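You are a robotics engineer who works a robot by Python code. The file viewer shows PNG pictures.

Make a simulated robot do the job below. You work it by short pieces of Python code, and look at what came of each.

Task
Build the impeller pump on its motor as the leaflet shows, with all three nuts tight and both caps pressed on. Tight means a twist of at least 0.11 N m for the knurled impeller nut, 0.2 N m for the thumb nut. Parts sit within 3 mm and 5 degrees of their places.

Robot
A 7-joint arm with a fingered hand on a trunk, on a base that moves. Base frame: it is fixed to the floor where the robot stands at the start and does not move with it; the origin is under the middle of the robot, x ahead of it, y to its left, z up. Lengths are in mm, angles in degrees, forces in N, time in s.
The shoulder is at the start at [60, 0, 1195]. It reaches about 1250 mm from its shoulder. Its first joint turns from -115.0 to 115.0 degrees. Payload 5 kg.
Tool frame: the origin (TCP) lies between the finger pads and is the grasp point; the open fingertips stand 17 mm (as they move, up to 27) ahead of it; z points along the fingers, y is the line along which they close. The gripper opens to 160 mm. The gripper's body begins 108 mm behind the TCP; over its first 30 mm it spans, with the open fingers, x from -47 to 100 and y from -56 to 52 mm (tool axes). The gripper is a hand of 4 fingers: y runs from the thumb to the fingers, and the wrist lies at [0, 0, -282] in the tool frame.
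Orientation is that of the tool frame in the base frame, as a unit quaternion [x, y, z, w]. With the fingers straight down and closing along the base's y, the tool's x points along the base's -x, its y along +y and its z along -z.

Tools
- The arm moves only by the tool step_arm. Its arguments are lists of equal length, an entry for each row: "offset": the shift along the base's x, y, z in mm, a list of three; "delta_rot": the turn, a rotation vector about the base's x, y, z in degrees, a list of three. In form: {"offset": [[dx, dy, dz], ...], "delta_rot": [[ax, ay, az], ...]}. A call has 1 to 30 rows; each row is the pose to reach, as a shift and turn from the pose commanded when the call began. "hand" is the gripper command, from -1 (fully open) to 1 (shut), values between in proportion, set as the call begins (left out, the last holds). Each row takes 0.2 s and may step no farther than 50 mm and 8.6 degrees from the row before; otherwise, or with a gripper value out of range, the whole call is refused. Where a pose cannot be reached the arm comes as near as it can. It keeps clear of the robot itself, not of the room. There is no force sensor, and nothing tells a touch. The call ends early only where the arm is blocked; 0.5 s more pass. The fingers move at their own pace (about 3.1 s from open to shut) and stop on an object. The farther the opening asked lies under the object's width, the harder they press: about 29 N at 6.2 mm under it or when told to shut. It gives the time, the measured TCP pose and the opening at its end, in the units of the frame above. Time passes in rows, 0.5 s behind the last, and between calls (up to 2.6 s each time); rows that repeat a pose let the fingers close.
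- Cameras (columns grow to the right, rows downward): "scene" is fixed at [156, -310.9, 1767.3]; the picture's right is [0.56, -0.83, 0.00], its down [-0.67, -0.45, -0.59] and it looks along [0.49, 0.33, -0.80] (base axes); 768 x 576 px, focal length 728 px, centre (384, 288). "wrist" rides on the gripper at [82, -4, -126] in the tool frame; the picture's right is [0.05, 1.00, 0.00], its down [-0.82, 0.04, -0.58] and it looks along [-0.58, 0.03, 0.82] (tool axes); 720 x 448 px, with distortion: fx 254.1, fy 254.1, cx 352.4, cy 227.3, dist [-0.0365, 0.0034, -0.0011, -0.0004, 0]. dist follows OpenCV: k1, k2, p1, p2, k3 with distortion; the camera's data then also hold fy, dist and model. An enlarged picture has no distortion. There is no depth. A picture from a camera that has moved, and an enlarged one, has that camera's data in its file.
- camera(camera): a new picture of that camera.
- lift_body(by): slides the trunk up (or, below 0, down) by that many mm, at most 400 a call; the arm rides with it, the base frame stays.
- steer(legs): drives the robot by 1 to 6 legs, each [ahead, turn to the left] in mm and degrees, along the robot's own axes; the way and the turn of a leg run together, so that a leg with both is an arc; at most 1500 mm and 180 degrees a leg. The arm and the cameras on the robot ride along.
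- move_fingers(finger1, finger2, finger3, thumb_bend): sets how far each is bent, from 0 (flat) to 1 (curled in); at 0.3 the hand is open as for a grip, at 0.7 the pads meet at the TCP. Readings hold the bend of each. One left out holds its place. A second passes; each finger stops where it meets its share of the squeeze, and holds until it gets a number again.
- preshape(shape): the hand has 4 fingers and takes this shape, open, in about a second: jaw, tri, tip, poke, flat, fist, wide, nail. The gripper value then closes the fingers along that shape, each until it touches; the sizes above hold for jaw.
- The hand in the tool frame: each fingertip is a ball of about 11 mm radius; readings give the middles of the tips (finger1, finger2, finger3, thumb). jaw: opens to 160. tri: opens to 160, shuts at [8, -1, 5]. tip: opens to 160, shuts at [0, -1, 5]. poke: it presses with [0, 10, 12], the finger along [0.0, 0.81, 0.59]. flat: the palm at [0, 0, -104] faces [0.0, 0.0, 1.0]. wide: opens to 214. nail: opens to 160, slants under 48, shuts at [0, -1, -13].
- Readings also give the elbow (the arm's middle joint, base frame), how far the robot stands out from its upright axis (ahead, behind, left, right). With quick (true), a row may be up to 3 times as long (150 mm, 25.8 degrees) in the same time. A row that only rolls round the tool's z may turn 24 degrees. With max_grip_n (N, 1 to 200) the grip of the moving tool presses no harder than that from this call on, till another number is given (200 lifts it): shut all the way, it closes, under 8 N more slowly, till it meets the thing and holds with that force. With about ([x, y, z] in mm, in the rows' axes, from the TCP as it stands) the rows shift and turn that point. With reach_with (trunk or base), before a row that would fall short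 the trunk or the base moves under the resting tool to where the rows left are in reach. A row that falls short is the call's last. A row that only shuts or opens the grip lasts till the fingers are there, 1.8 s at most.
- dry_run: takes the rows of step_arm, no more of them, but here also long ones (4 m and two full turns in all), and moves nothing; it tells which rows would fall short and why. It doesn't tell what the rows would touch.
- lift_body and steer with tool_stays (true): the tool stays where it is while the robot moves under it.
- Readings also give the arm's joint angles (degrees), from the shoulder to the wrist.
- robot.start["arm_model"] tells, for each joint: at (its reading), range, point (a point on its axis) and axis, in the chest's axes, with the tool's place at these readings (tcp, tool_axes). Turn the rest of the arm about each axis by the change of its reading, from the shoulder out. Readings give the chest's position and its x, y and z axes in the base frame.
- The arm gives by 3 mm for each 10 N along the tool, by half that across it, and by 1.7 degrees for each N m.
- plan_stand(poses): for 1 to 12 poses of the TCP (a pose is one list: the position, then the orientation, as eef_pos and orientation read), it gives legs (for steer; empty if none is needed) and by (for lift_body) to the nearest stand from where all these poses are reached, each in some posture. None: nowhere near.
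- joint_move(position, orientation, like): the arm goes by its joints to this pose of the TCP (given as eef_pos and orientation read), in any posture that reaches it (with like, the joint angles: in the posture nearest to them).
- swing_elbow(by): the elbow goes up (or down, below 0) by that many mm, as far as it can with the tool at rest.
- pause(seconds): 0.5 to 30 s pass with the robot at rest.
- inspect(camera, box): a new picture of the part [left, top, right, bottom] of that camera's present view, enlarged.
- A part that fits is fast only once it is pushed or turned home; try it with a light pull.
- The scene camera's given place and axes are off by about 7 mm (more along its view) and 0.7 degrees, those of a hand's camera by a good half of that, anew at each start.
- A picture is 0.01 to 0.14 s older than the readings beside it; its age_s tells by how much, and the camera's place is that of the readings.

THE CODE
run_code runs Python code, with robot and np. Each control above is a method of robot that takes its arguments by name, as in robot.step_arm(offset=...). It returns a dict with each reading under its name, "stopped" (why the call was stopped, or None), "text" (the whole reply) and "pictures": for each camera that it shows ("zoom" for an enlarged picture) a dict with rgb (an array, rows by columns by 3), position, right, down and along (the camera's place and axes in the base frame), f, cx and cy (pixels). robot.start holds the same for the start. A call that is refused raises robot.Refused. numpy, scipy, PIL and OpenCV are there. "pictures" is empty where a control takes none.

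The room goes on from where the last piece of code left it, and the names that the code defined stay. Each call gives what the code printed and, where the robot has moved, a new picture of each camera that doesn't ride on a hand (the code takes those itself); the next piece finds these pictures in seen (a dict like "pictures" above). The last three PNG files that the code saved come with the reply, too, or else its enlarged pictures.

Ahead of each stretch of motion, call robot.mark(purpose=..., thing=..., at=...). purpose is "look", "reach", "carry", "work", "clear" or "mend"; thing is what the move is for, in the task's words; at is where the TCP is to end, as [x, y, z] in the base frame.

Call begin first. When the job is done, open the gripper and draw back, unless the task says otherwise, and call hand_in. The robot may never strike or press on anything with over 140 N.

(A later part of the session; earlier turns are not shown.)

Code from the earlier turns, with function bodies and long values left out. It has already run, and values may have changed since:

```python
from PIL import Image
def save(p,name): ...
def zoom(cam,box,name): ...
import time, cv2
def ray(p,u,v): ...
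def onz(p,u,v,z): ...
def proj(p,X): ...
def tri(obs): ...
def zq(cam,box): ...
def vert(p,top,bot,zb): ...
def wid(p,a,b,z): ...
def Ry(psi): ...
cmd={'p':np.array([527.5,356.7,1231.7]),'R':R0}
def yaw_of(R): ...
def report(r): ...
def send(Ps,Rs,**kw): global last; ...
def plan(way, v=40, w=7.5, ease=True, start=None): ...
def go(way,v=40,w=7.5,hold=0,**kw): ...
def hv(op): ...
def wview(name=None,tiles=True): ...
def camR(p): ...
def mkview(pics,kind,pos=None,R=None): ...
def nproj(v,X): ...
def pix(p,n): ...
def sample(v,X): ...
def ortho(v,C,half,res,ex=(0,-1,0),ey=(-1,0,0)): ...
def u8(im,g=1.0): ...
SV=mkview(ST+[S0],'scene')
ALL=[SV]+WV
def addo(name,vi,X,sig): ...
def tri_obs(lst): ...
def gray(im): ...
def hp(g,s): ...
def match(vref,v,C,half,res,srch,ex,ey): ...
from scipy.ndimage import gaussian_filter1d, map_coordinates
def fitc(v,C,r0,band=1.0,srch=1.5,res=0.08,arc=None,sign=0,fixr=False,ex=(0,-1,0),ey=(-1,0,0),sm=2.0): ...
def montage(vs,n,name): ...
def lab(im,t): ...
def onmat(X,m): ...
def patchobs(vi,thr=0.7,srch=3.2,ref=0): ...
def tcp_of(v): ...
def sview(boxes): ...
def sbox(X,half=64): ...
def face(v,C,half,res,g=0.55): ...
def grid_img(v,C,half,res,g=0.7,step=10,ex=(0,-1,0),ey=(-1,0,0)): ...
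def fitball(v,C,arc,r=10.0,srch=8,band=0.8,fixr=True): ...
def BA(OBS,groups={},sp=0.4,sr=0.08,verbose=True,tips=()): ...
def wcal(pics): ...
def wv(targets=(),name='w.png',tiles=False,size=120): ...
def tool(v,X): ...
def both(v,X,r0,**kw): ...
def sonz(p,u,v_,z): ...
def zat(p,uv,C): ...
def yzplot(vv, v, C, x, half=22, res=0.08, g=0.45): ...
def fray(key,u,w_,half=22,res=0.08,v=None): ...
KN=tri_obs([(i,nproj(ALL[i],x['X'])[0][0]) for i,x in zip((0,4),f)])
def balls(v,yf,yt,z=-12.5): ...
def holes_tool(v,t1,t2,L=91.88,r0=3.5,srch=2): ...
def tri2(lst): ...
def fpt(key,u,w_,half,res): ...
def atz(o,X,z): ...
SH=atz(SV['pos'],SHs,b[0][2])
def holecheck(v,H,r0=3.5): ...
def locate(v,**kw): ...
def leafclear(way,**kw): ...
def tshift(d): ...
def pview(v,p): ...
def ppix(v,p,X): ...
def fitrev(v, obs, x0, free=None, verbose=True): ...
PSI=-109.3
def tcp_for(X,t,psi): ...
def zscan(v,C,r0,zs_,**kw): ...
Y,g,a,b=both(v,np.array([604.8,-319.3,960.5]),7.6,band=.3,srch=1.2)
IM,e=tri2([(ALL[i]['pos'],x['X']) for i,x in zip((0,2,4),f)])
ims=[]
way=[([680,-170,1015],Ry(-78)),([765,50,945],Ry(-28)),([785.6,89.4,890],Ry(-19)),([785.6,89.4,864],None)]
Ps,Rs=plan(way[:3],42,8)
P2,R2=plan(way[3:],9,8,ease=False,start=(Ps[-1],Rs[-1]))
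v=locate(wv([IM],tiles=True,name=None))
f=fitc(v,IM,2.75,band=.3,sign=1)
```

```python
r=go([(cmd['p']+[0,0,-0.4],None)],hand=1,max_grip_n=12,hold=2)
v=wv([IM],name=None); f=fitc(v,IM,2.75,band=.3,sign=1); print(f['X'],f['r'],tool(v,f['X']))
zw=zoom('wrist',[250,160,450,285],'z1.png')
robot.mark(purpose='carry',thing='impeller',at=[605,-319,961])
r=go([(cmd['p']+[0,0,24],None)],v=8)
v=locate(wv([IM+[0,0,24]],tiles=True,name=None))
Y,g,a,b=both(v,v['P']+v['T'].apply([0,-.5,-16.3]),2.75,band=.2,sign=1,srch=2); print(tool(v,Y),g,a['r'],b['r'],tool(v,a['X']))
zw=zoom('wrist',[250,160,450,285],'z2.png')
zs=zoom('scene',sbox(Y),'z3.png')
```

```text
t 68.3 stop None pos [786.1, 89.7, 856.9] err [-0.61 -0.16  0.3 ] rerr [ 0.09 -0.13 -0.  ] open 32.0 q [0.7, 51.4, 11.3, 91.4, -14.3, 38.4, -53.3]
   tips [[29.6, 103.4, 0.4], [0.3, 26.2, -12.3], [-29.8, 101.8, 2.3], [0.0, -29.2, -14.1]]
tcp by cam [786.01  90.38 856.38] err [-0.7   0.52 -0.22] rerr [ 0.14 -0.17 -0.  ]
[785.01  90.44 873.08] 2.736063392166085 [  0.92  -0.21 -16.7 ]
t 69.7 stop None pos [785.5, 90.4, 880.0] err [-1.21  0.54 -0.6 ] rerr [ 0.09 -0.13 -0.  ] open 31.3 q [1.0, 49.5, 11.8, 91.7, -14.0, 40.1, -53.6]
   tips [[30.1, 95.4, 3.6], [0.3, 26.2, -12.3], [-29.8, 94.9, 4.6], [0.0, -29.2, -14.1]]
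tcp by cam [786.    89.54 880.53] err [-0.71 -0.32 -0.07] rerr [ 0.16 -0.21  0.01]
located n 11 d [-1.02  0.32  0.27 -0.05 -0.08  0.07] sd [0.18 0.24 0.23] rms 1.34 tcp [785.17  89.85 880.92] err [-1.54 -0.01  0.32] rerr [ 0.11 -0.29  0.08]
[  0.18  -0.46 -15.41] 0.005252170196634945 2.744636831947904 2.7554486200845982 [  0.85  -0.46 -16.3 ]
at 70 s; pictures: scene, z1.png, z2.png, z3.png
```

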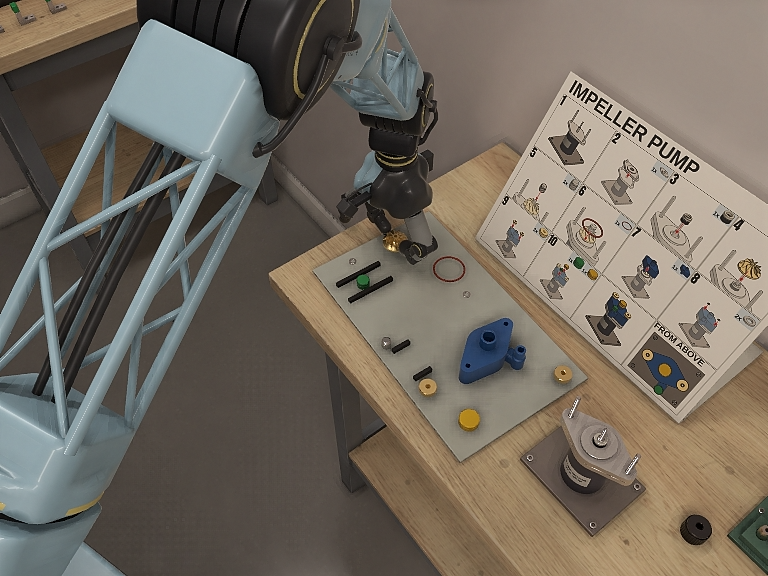

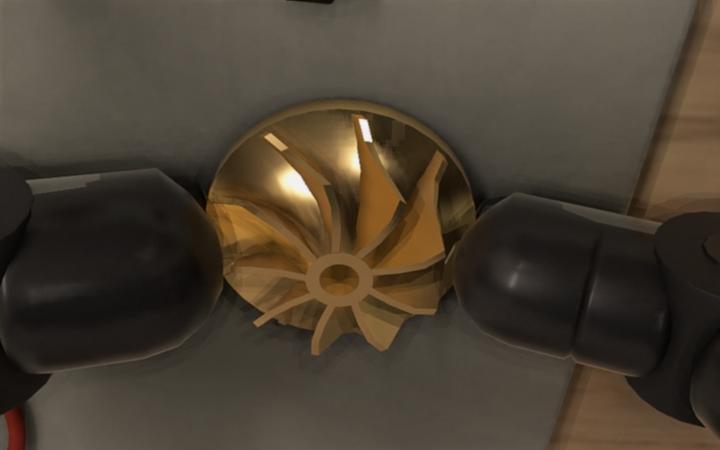

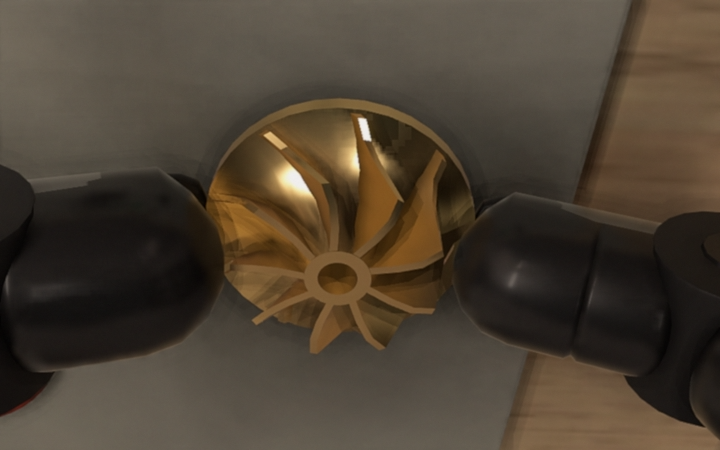

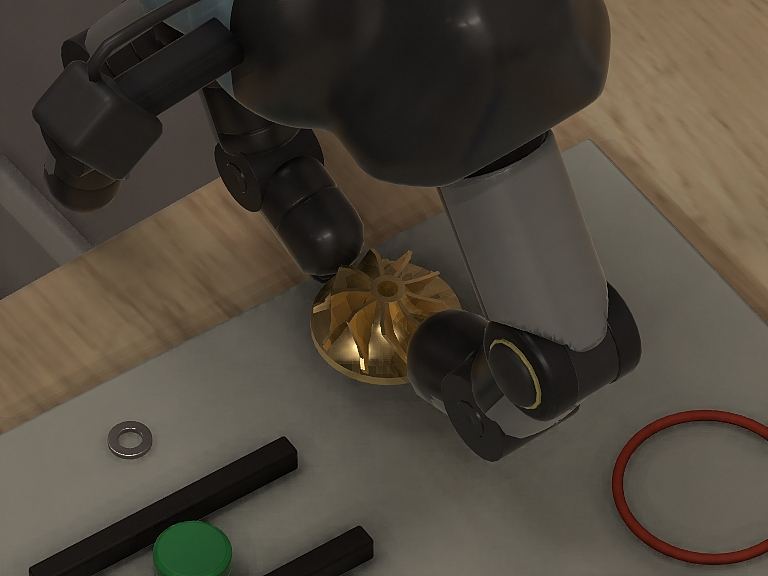

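```python
ERR=np.array([-2.1,0.4,0.3])
tgt=tcp_for([604.78,-319.28,988.7],[0.2,-0.4,0.8],PSI)
way=[([770,55,945],Ry(-25)),([680,-170,1020],Ry(-80)),(tgt-ERR+[4,10,26],Ry(PSI+2)),(tgt-ERR,Ry(PSI))]
print(tgt,leafclear(way))
r=go(way,v=30,w=6.5)
v=locate(wv([SH,SH+[0,0,18]],tiles=True,name=None)); print('shaft tip in tool',tool(v,SH))
Y,g,a,b=both(v,v['P']+v['T'].apply([0.2,-.46,-15.4]),2.75,band=.2,sign=1,srch=2); print(tool(v,Y),g,a['r'],b['r'],tool(v,a['X']))
zs=zoom('scene',sbox(SH),'z1.png')
zw=zoom('wrist',[250,160,450,285],'z2.png')
```

```text
[ 605.09 -319.6   989.5 ] 75.2
t 74.1 stop None pos [606.2, -319.6, 987.4] err [-0.99  0.4  -1.8 ] rerr [0.25 0.04 0.08] open 30.7 q [22.8, 32.5, -9.8, 107.6, 8.4, 40.7, -18.2]
   tips [[30.1, 95.4, 3.6], [0.4, 25.8, -9.8], [-29.8, 94.9, 4.6], [0.0, -29.2, -14.1]]
tcp by cam [ 605.87 -320.82  989.08] err [-1.32 -0.82 -0.12] rerr [ 0.22 -0.05  0.  ]
located n 21 d [-1.39  0.92 -0.81  0.02  0.05  0.03] sd [0.4  0.32 0.14] rms 0.88 tcp [ 604.4  -319.87  988.26] err [-2.79  0.13 -0.94] rerr [0.24 0.01 0.03]
shaft tip in tool [0.68 0.17 2.52]
[ -1.85   0.44 -12.44] 0.2971747735838244 2.73187245906001 1.6082505182080253 [  0.28   0.52 -15.4 ]
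at 74 s; pictures: scene, z1.png, z2.png
```

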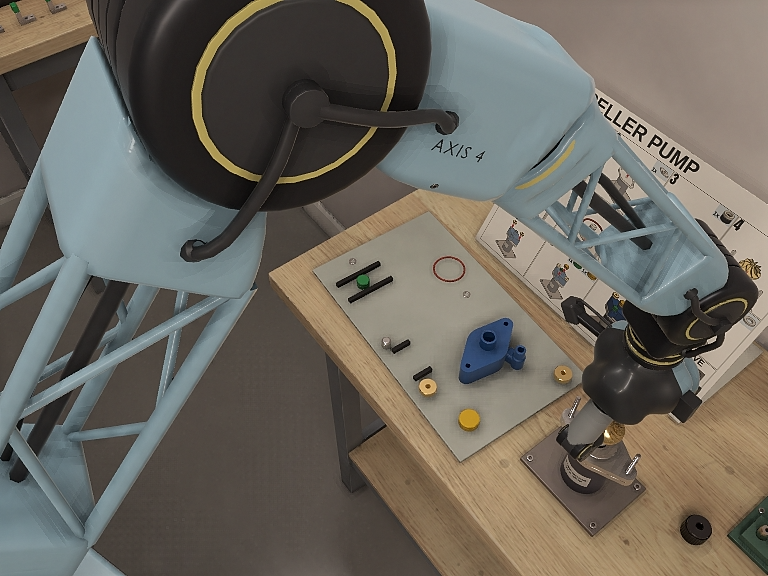

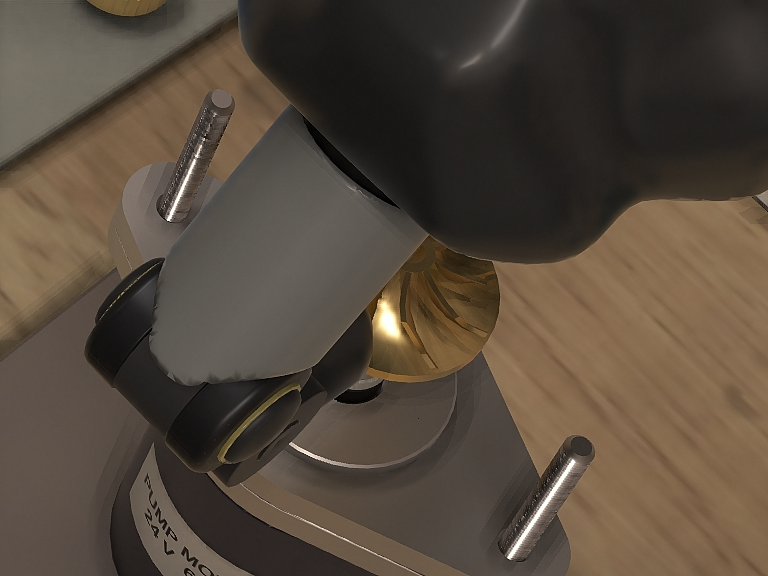

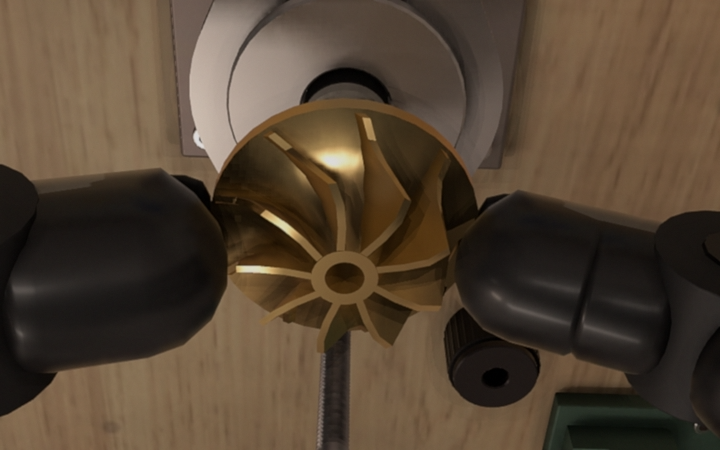

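```python
def edgepts(v,pic,C,A,r0,arc,band=0.6,sign=0,step=6):
    # strongest edge along the radius, for a circle about C (base) in the plane of rotation A (tool-like axes)
    vv=pview(v,pic); th=np.radians(np.arange(arc[0],arc[1],step)); rr=np.arange(r0-band,r0+band,0.03)
    X=np.array(C)+A.apply(np.stack([np.outer(np.cos(th),rr),np.outer(np.sin(th),rr),0*np.outer(th,rr)],-1).reshape(-1,3)).reshape(len(th),len(rr),3)
    im,ok=sample(vv,X); L=gaussian_filter1d(np.log(np.maximum(im,0)+12),2.5,axis=1,order=1); g=np.linalg.norm(L,axis=-1) if sign==0 else sign*L.mean(-1)
    return [tuple(ppix(v,pic,X[i,g[i].argmax()])[0]) for i in range(len(th)) if ok[i].all()]
def drawpts(pic,sets,name,k=1):
    im=u8(pic['rgb'].astype(np.float32),0.6).copy()
    for s_ in sets:
        for u,w_ in s_: cv2.circle(im,(int(u),int(w_)),1,(0,255,0),-1)
    Image.fromarray(im).save(name)
T=v['T']; P=v['P']
e1=edgepts(v,zw,P+T.apply([0.3,0.3,0.9]),T,20.25,(-55,56),band=0.9)
e2=edgepts(v,zw,P+T.apply([0.28,0.52,-15.4]),T,2.75,(0,360),band=0.4,step=20)
e3=edgepts(SV,zs,P+T.apply([0.3,0.3,0.9]),T,20.25,(205,262),band=0.9)
e4=edgepts(SV,zs,P+T.apply([0.3,0.3,-2.4]),T,20.25,(130,175),band=0.9)
drawpts(zw,[e1,e2],'z1.png'); drawpts(zs,[e3,e4],'z2.png')
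x,ax=fitrev(v,[(v,zw,20.25,16.2,e1),(v,zw,2.75,0,e2),(SV,zs,20.25,16.2,e3),(SV,zs,20.25,13,e4)],[0.28,0.52,-15.4,0,0,3]); print('bottom',x[:3]+16.2*ax)
```

```text
fit [  0.7    0.55 -16.18   2.42  -2.29   3.  ] sd [0.06 0.05 0.07 0.35 0.35 2.  ] rms 2.81 axis [-0.04 -0.04  1.  ]
bottom [ 0.06 -0.14 -0.  ]
at 74 s; pictures: z1.png, z2.png
```

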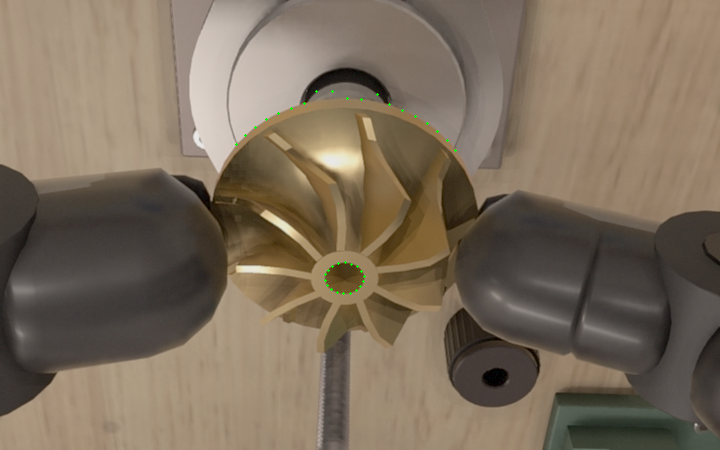

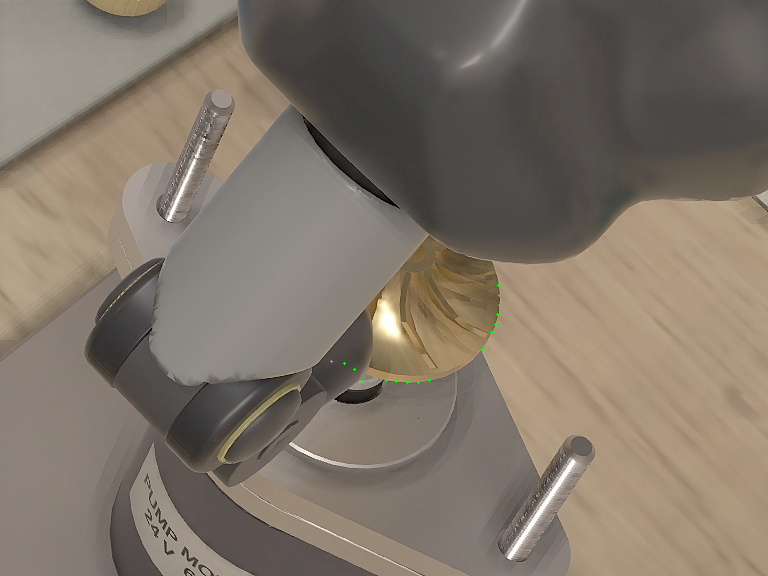

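```python
p0=cmd['p'].copy()
r=go([(p0+tshift([0.25,0.1,2]),None),(p0+tshift([0.25,0.0,9]),None)],v=2.5)
v=locate(wv([SH,SH+[0,0,10]],tiles=True,name=None)); print('shaft tip in tool',tool(v,SH))
f=fitc(v,v['P']+v['T'].apply([0.28,.5,-15.4]),2.75,band=.2,sign=1,srch=4); print(tool(v,f['X']),f['r'])
zs=zoom('scene',sbox(SH),'z1.png')
zw=zoom('wrist',[250,160,450,285],'z2.png')
```

```text
t 75.6 stop None pos [606.8, -318.3, 980.9] err [-0.47  1.47  0.7 ] rerr [0.19 0.13 0.18] open 30.6 q [22.9, 33.2, -9.6, 107.6, 8.5, 40.0, -18.3]
   tips [[30.1, 95.4, 3.6], [0.4, 25.8, -9.8], [-29.8, 94.9, 4.6], [0.0, -29.2, -14.1]]
tcp by cam [ 607.34 -320.94  980.17] err [ 0.06 -1.17 -0.03] rerr [ 0.23 -0.04  0.06]
located n 21 d [-2.27  1.13  0.15  0.01  0.06  0.04] sd [0.36 0.29 0.13] rms 0.83 tcp [ 604.98 -319.79  980.33] err [-2.29 -0.03  0.13] rerr [0.24 0.02 0.1 ]
shaft tip in tool [ 0.45 -0.36 -5.41]
[  0.46   0.25 -15.4 ] 2.7524727974255008
at 76 s; pictures: scene, z1.png, z2.png
```

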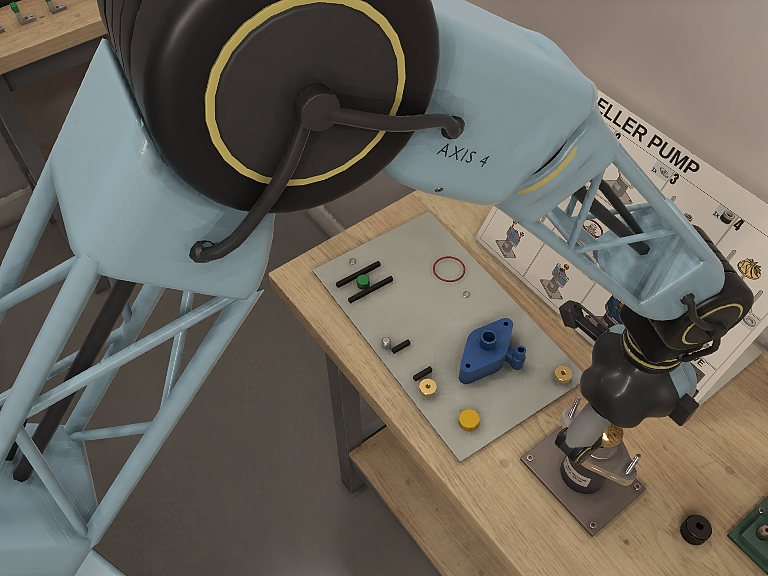

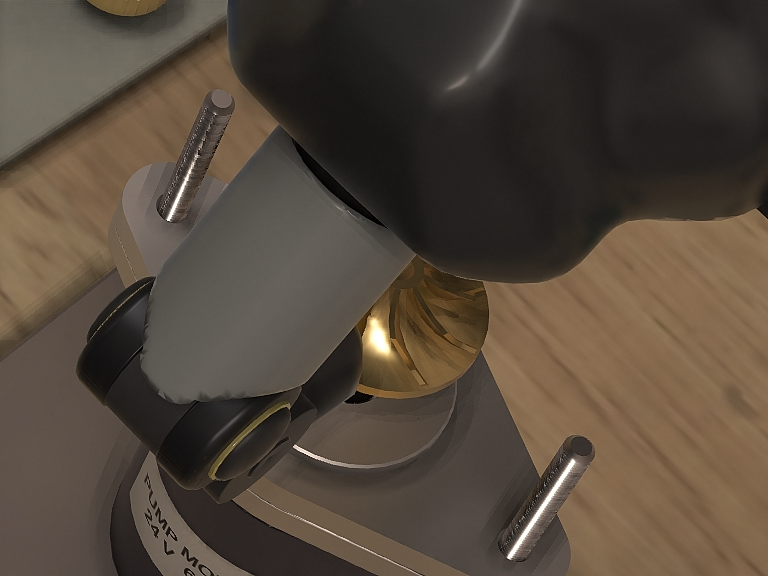

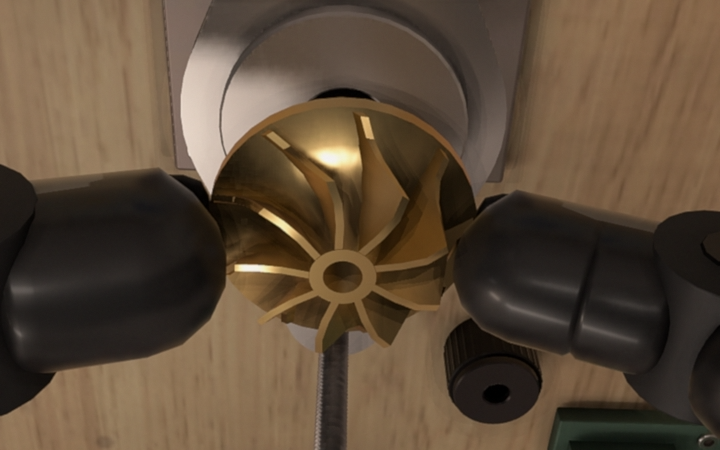

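```python
r=go([(np.r_[(cmd['p']+tshift([0,-0.3,0]))[:2],959.8],None)],v=4)
v=locate(wv([SH,SH+[0,0,-10]],tiles=True,name=None)); print('shaft tip in tool',tool(v,SH))
f=fitc(v,v['P']+v['T'].apply([0.28,.2,-15.4]),4.7,band=.2,srch=3); print(tool(v,f['X']),f['r'],f['X'])
zs=zoom('scene',sbox(SH),'z1.png')
zw=zoom('wrist',[250,170,450,295],'z2.png')
```

```text
t 77.3 stop None pos [606.6, -320.3, 961.5] err [-0.39 -0.63  1.7 ] rerr [ 0.13 -0.19  0.08] open 30.6 q [23.2, 34.7, -9.3, 108.0, 8.9, 38.0, -18.6]
   tips [[30.1, 95.4, 3.6], [0.4, 25.8, -9.8], [-29.8, 94.9, 4.6], [0.0, -29.2, -14.1]]
tcp by cam [ 606.97 -320.22  962.55] err [-0.02 -0.56  2.75] rerr [ 0.12 -0.22  0.15]
located n 20 d [-1.81  0.57 -0.72  0.03  0.05 -0.06] sd [0.32 0.25 0.13] rms 0.87 tcp [ 604.97 -319.56  961.8 ] err [-2.02  0.11  2.  ] rerr [ 0.15 -0.17  0.1 ]
shaft tip in tool [  0.29  -0.22 -23.94]
[  0.18   0.03 -15.4 ] 4.6974039651204444 [ 605.02 -319.44  977.2 ]
at 77 s; pictures: scene, z1.png, z2.png
```

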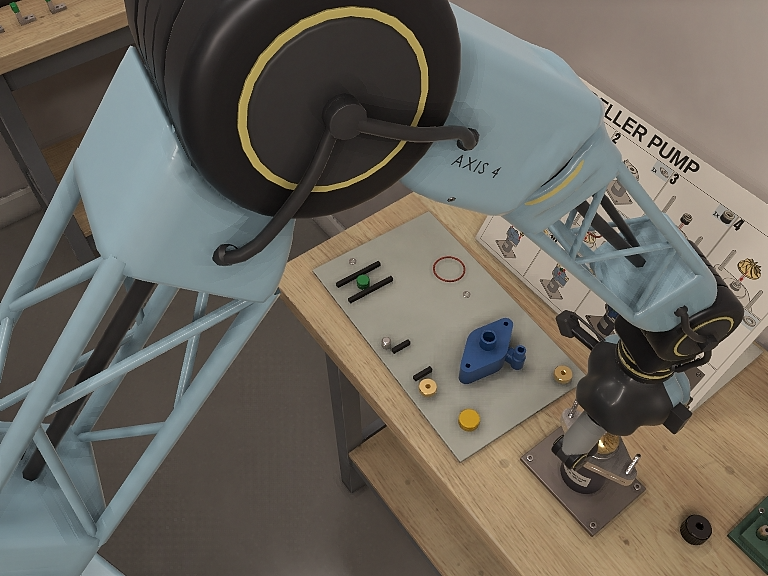

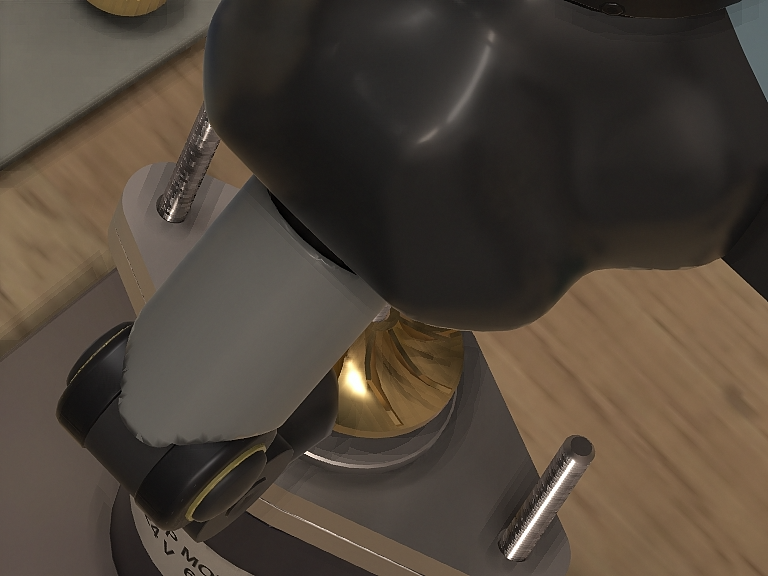

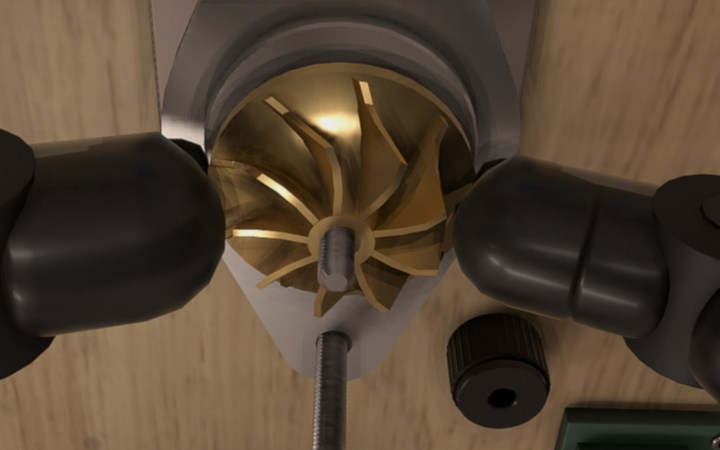

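```python
robot.mark(purpose='clear',thing='impeller',at=[607,-319.7,1015])
r=go([(cmd['p']+[0,0,2],None)],hand=hv(42),hold=3)
r=go([(cmd['p']+[0,0,52],None)],v=25)
v=locate(wv([SH,v['P']+v['T'].apply([10,60,-80]),v['P']+v['T'].apply([10,-60,-80])],tiles=True))
Y,g,a,b=both(v,np.array([604.8,-319.3,977.2]),4.7,band=.3,srch=1.2); print('impeller top',Y,g,a['r'],b['r'],a['X'])
ims=[yzplot(v,v,v['P']+v['T'].apply([0,y,-22]),x,half=28,res=0.1) for y,x in ((-58,13),(56,10.5))]
montage(ims,2,'o.png')
zs=zoom('scene',sbox(SH+[0,0,0]),'z1.png')
```

```text
t 78.6 stop None pos [606.7, -320.4, 961.4] err [-0.29 -0.73 -0.4 ] rerr [ 0.13 -0.19  0.08] open 40.4 q [23.2, 34.7, -9.3, 108.0, 8.9, 38.1, -18.6]
   tips [[30.0, 121.4, -12.3], [0.0, 31.9, -10.9], [-30.1, 119.4, -10.4], [-0.4, -34.1, -13.9]]
t 80.2 stop None pos [605.0, -319.4, 1014.2] err [-1.99  0.27  0.4 ] rerr [ 0.13 -0.19  0.08] open 41.1 q [22.4, 30.4, -10.1, 107.1, 7.7, 43.1, -17.6]
   tips [[29.9, 123.5, -15.1], [0.0, 31.9, -10.9], [-30.0, 124.4, -15.0], [-0.4, -34.1, -13.9]]
tcp by cam [ 605.99 -318.48 1013.76] err [-1.    1.18 -0.04] rerr [ 0.21 -0.14  0.07]
located n 26 d [-1.47 -0.19  0.31 -0.06  0.09  0.01] sd [0.4  0.3  0.14] rms 0.71 tcp [ 604.33 -318.81 1014.18] err [-2.66  0.85  0.38] rerr [ 0.15 -0.06  0.08]
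impeller top [ 605.25 -318.22  979.22] 0.41388470928507876 4.7080845129884565 4.921713456182287 [ 605.03 -319.37  977.2 ]
at 80 s; pictures: scene, w.png, o.png, z1.png
```

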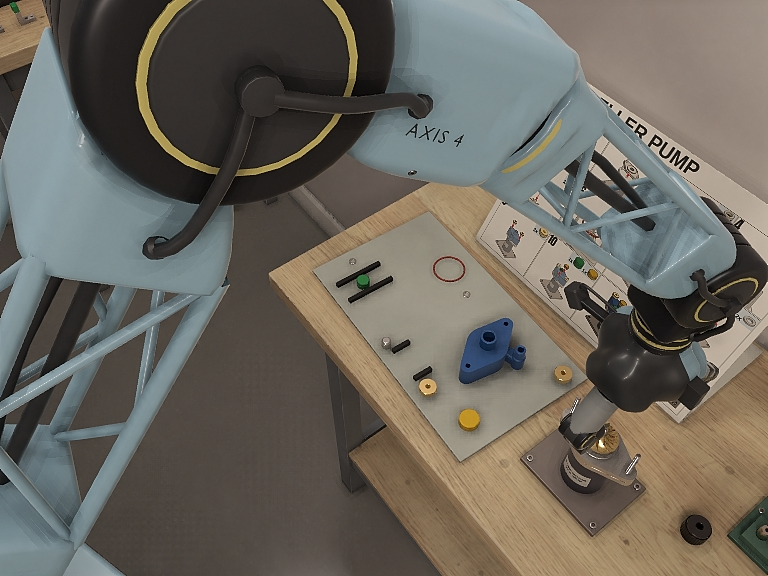

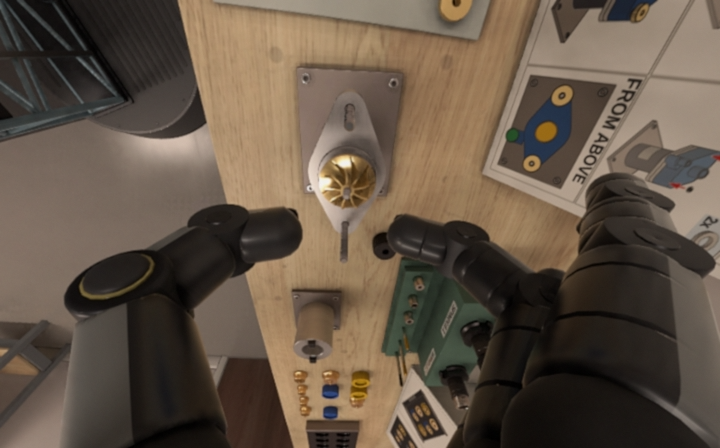

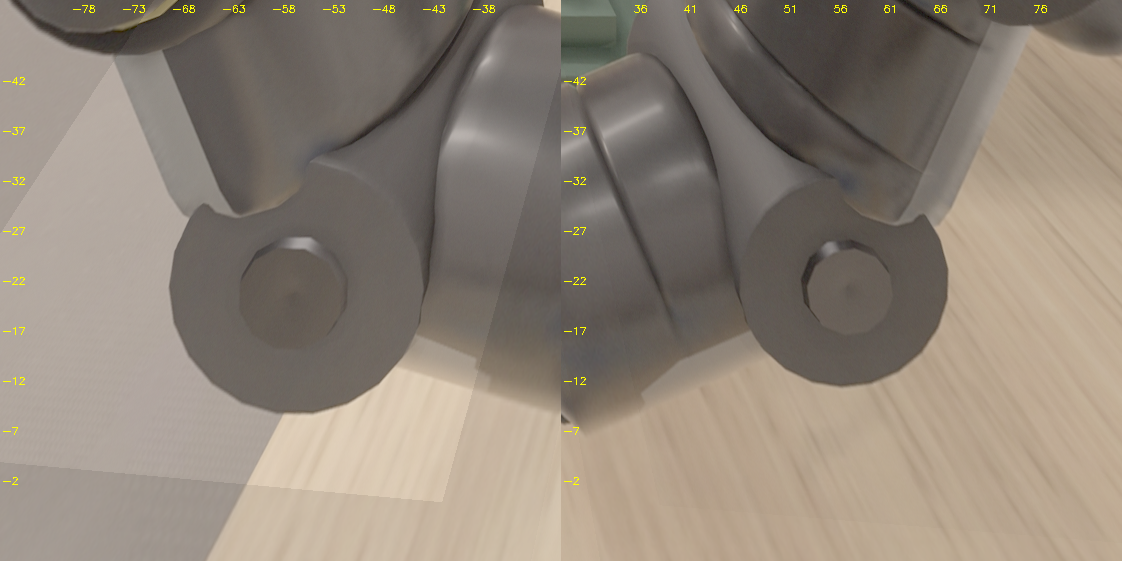

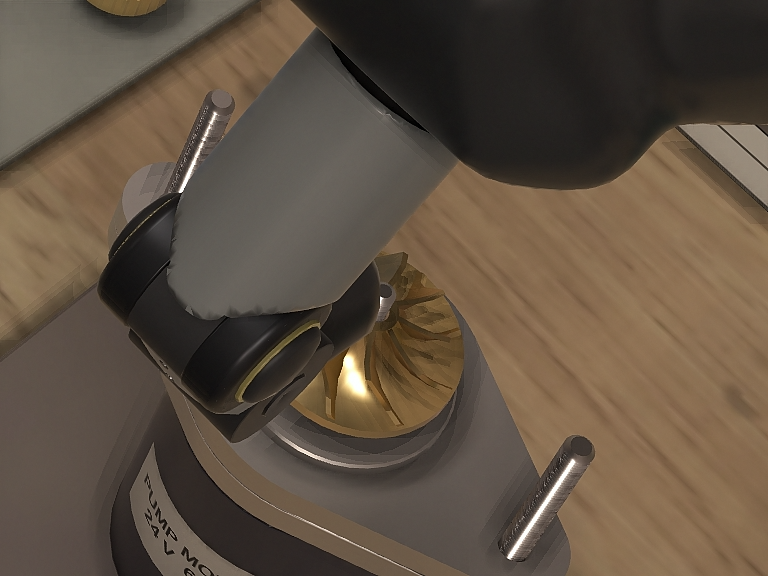

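```python
way=[([615,-180,1005],Ry(-100)),([628.5,-5,915],Ry(-91)),([628.8,3.6,885],Ry(-90))]
robot.mark(purpose='reach',thing='knurled impeller nut',at=[627.5,3.3,867])
Ps,Rs=plan(way,40,8); P2,R2=plan([([628.8,3.6,871],None)],8,8,ease=False,start=(Ps[-1],Rs[-1]))
r=send(Ps+P2,Rs+R2,hand=hv(16))
v=locate(wv([KN],tiles=True))
f=fitc(v,KN,5.0,band=.3); print(f['X'],f['r'],tool(v,f['X'])); balls(v,18,-20.5)
zs=zoom('scene',sbox(KN),'z1.png')
zw=zoom('wrist',[280,180,410,262],'z2.png')
```

```text
t 83.3 stop None pos [626.7, 3.0, 870.1] err [-2.1 -0.6 -0.9] rerr [-0.08 -0.08 -0.16] open 15.0 q [-2.6, 38.5, -2.7, 118.1, 4.2, 23.4, -3.1]
   tips [[29.9, 121.7, -12.0], [0.8, 17.6, -11.8], [-30.2, 123.1, -12.9], [0.4, -20.8, -13.9]]
tcp by cam [627.57   3.34 870.44] err [-1.23 -0.26 -0.56] rerr [-0.02 -0.26 -0.28]
located n 16 d [-0.23 -0.33  0.72 -0.07  0.09  0.02] sd [0.55 0.46 0.53] rms 0.10 tcp [627.16   2.86 871.26] err [-1.64 -0.74  0.26] rerr [-0.09 -0.17 -0.26]
[628.64   2.9  871.98] 5.362835840367046 [ 0.04  1.48 -0.72]
balls [array([  0.65,  18.14, -12.05]), array([ -0.88, -19.54, -12.97])]
at 83 s; pictures: scene, w.png, z1.png, z2.png
```

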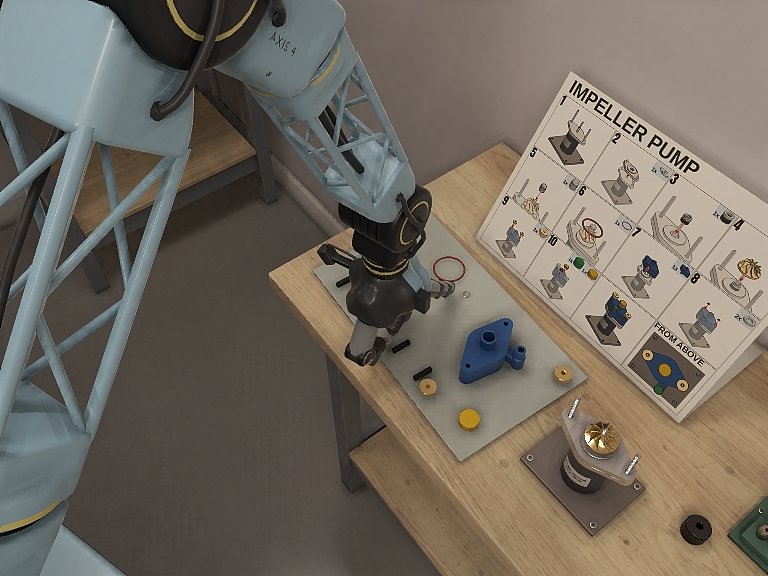

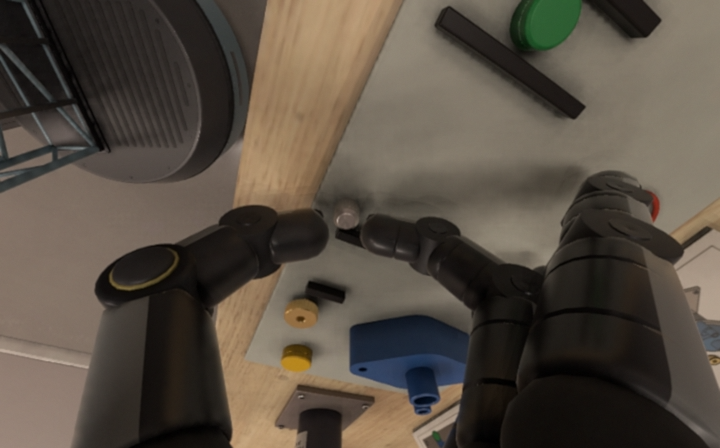

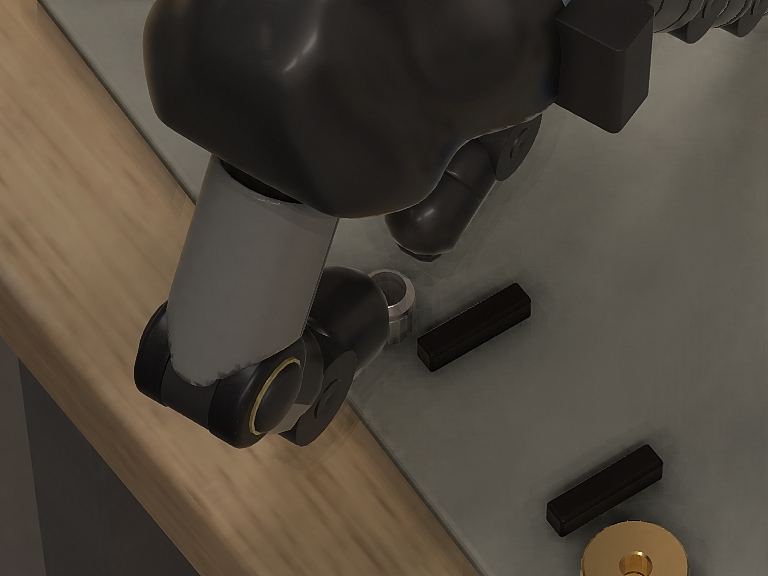

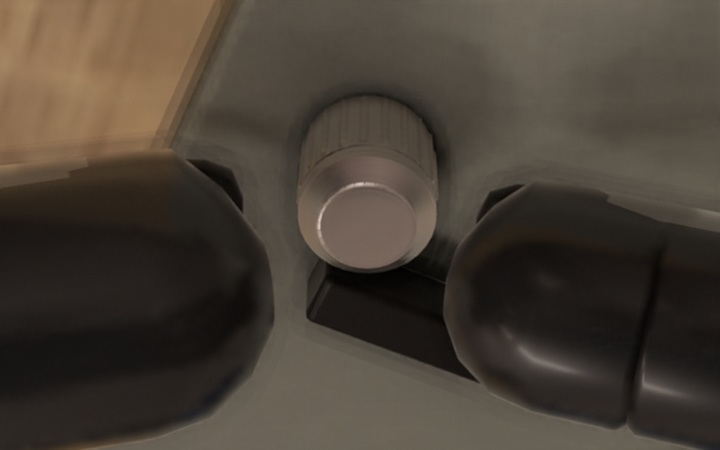

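```python
r=go([(cmd['p']+tshift([0,1.0,4.0]),None)],v=4)
v=wv([KN],name=None)
f=fitc(v,KN+[1,-.4,0],5.3,band=.3); print(f['X'],f['r'],tool(v,f['X']))
zw=zoom('wrist',[280,180,410,262],'z1.png')
r=go([(cmd['p'],None)],hand=1,max_grip_n=8)
v=wv([KN],name=None)
zw=zoom('wrist',[280,180,410,262],'z2.png')
zs=zoom('scene',sbox(KN),'z3.png')
```

```text
t 84.1 stop None pos [629.5, 4.7, 866.7] err [-0.3  1.1 -0.3] rerr [ 0.   -0.16 -0.16] open 15.0 q [-2.6, 38.9, -2.7, 117.9, 4.2, 23.1, -3.1]
   tips [[29.9, 121.7, -12.0], [0.8, 17.6, -11.8], [-30.2, 123.1, -12.9], [0.4, -20.8, -13.9]]
tcp by cam [628.66   3.56 867.83] err [-1.14 -0.04  0.83] rerr [-0.01 -0.14 -0.25]
[629.05   2.96 871.98] 5.535707986468362 [-0.6   0.4  -4.16]
t 85.4 stop None pos [629.3, 4.6, 866.9] err [-0.5  1.  -0.1] rerr [ 0.   -0.16 -0.16] open 6.3 q [-2.6, 38.9, -2.7, 117.9, 4.2, 23.1, -3.1]
   tips [[29.2, 108.7, -1.4], [0.4, 12.8, -11.3], [-30.0, 109.5, -2.3], [-0.4, -17.3, -13.6]]
tcp by cam [628.46   3.46 868.03] err [-1.34 -0.14  1.03] rerr [-0.01 -0.14 -0.25]
at 85 s; pictures: scene, z1.png, z2.png, z3.png
```

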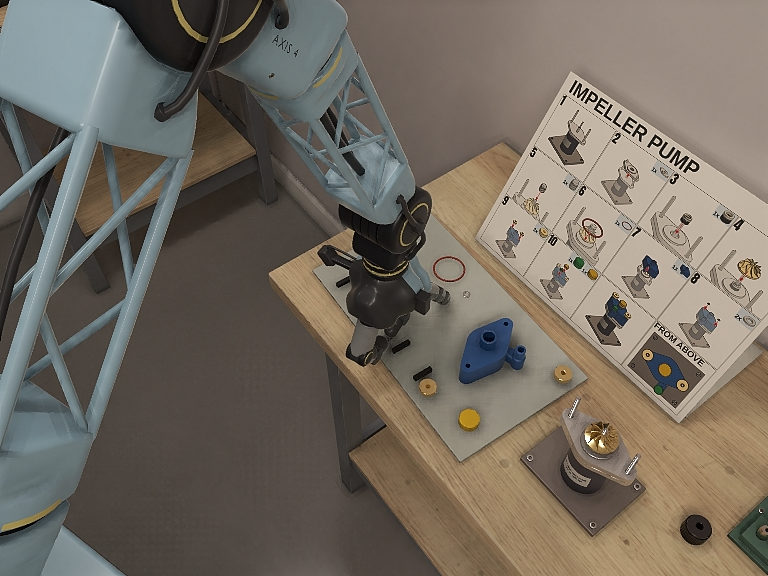

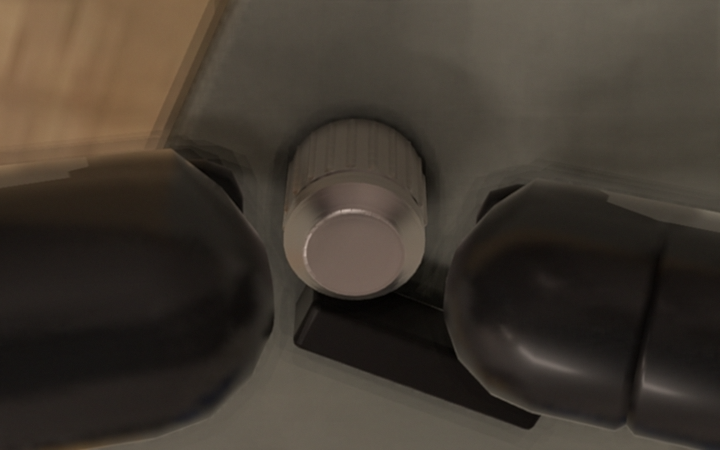

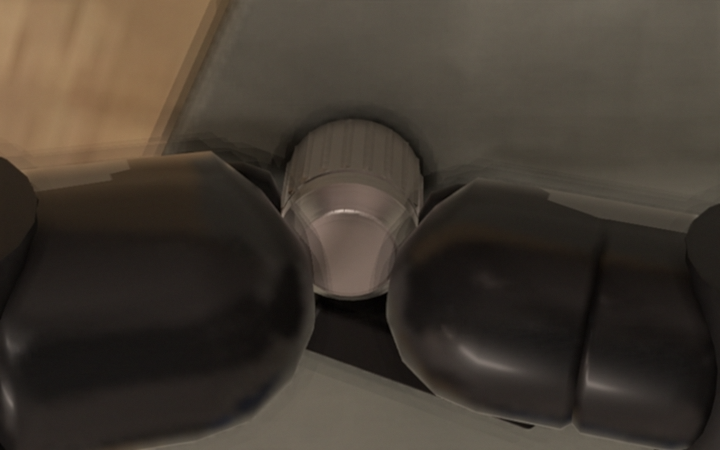

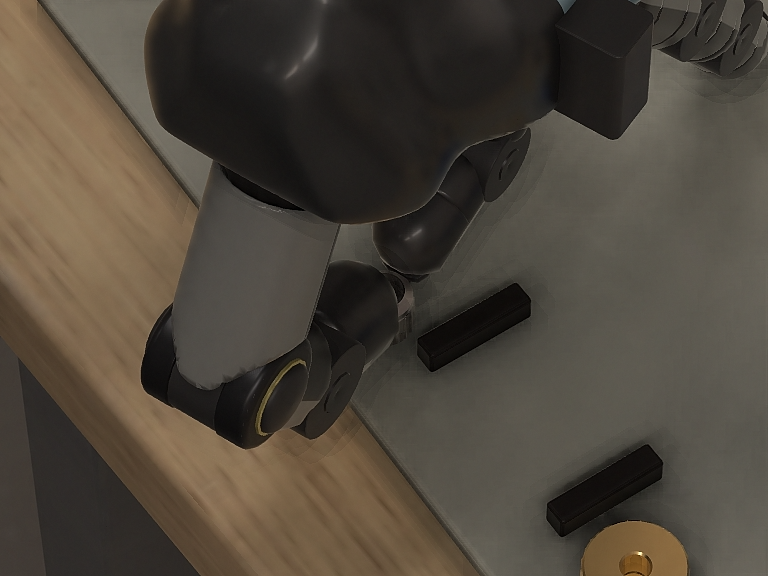

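```python
robot.mark(purpose='carry',thing='knurled impeller nut',at=[605,-319,997])
r=go([(cmd['p']+[0,0,30],None)],v=8)
v=locate(wv([KN+[0,0,30]],tiles=True,name=None))
zw=zoom('wrist',[280,180,410,262],'z2.png')
zs=zoom('scene',sbox(KN+[0,0,30]),'z3.png')
```

```text
t 87.1 stop None pos [629.1, 3.4, 897.7] err [-0.7 -0.2  0.7] rerr [ 0.   -0.16 -0.16] open 6.1 q [-3.6, 35.9, -3.9, 118.2, 5.2, 26.0, -4.0]
   tips [[29.8, 102.2, 2.1], [0.4, 12.8, -11.3], [-30.7, 94.5, 4.0], [-0.4, -17.3, -13.6]]
tcp by cam [627.7    3.07 898.55] err [-2.1  -0.53  1.55] rerr [-0.1  -0.17 -0.18]
located n 20 d [ 0.15  0.15 -0.31  0.01 -0.01 -0.01] sd [0.53 0.37 0.48] rms 0.12 tcp [627.85   3.25 898.23] err [-1.95 -0.35  1.23] rerr [-0.09 -0.17 -0.2 ]
at 87 s; pictures: scene, z2.png, z3.png
```

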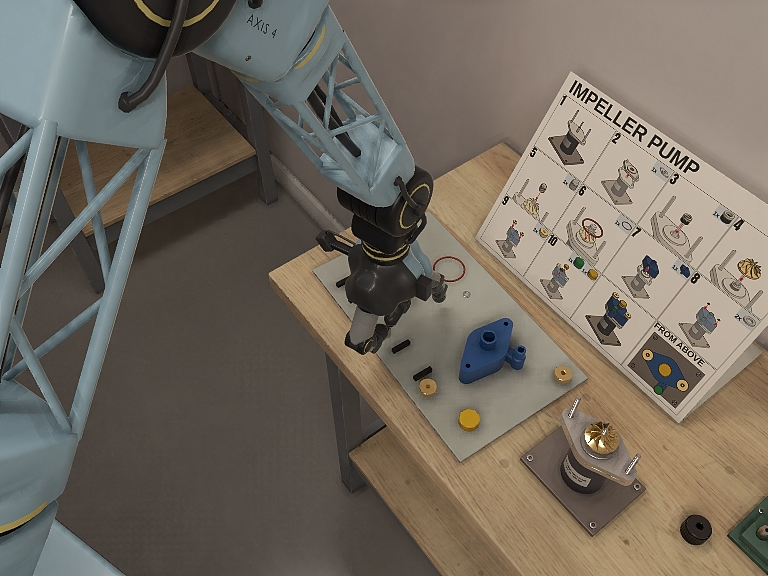

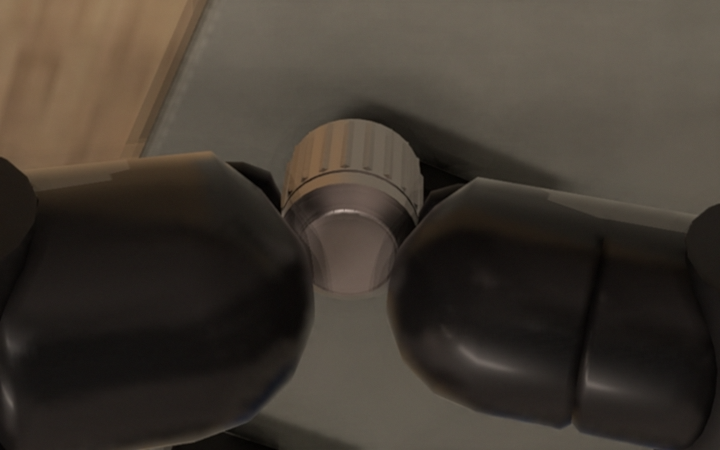

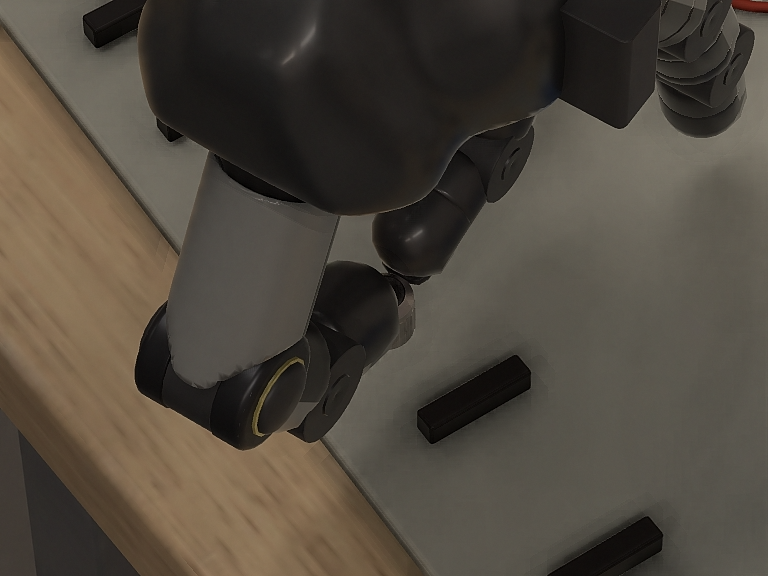

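```python
NT=np.array([-0.5,0.1,10.5])
tgt=tcp_for([604.78,-319.28,989.2],NT,36)
way=[([622,-50,965],Ry(-60)),([608,-230,1025],Ry(15)),(tgt-ERR+[0,8,24],Ry(36)),(tgt-ERR,Ry(36))]
Ps,Rs=plan(way,32,7.5); print(len(Ps),leafclear(way))
print(robot.dry_run(offset=[list(map(float,p-cmd['p'])) for p in Ps],delta_rot=[list(map(float,(R*cmd['R'].inv()).as_rotvec(degrees=True))) for R in Rs])['text'])
r=send(Ps,Rs)
print(r['text'])
v=locate(wv([SH,SH+[0,0,12]],tiles=True)); print('shaft tip in tool',tool(v,SH))
zw=zoom('wrist',[280,180,410,262],'z2.png')
zs=zoom('scene',sbox(SH),'z3.png')
```

```text
20 112.0
every row is in reach
fingertips at the last pose, as now bent (base frame): [[522.0, -255.0, 997.0], [598.0, -309.0, 1011.0], [574.0, -225.0, 995.0], [616.0, -333.0, 1013.0]]
t 91.5 stop None pos [605.5, -318.7, 997.1] err [-1.03  1.35 -2.3 ] rerr [ 0.    0.   -0.11] open 6.1 q [50.9, 34.2, 26.7, 107.5, -21.5, 43.3, -138.3]
   tips [[29.8, 102.2, 2.1], [0.4, 12.8, -11.3], [-30.7, 94.5, 4.0], [-0.4, -17.3, -13.6]]
t: 91.5
eef_pos: [605.5, -318.7, 997.1]
orientation: [-0.308, 0.951, 0.0, 0.0]
opening: 6.1
shape: nail
bend: [0.19, 0.73, 0.27, 0.59]
fingertips: [[29.8, 102.2, 2.1], [0.4, 12.8, -11.3], [-30.7, 94.5, 4.0], [-0.4, -17.3, -13.6]]
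joint angles: [50.9, 34.2, 26.7, 107.5, -21.5, 43.3, -138.3]
elbow: [270.5, -230.2, 1585.9]
joints allow a turn about the tool's z of: [360.0, -70.0]
trunk travel left (down, up): [-550.0, 440.0]
robot x, y, heading: [0.8, -2.1, 0.0]
stands out: [669.0, 310.0, 350.0, 398.0]
chest position: [-0.2, 1.5, 1195.1]
chest axes: [[1.0, 0.0, 0.0001], [0.0, 1.0, 0.0], [-0.0001, 0.0, 1.0]]
tcp by cam [ 606.71 -320.69  998.24] err [ 0.18 -0.64 -1.16] rerr [ 0.09  0.04 -0.12]
located n 50 d [-1.28  0.82 -0.54  0.1   0.03  0.06] sd [0.2  0.16 0.16] rms 0.65 tcp [ 605.32 -319.59  997.76] err [-1.21  0.47 -1.64] rerr [ 0.19  0.06 -0.05]
shaft tip in tool [ 0.26  0.53 12.02]
at 92 s; pictures: scene, w.png, z2.png, z3.png
```

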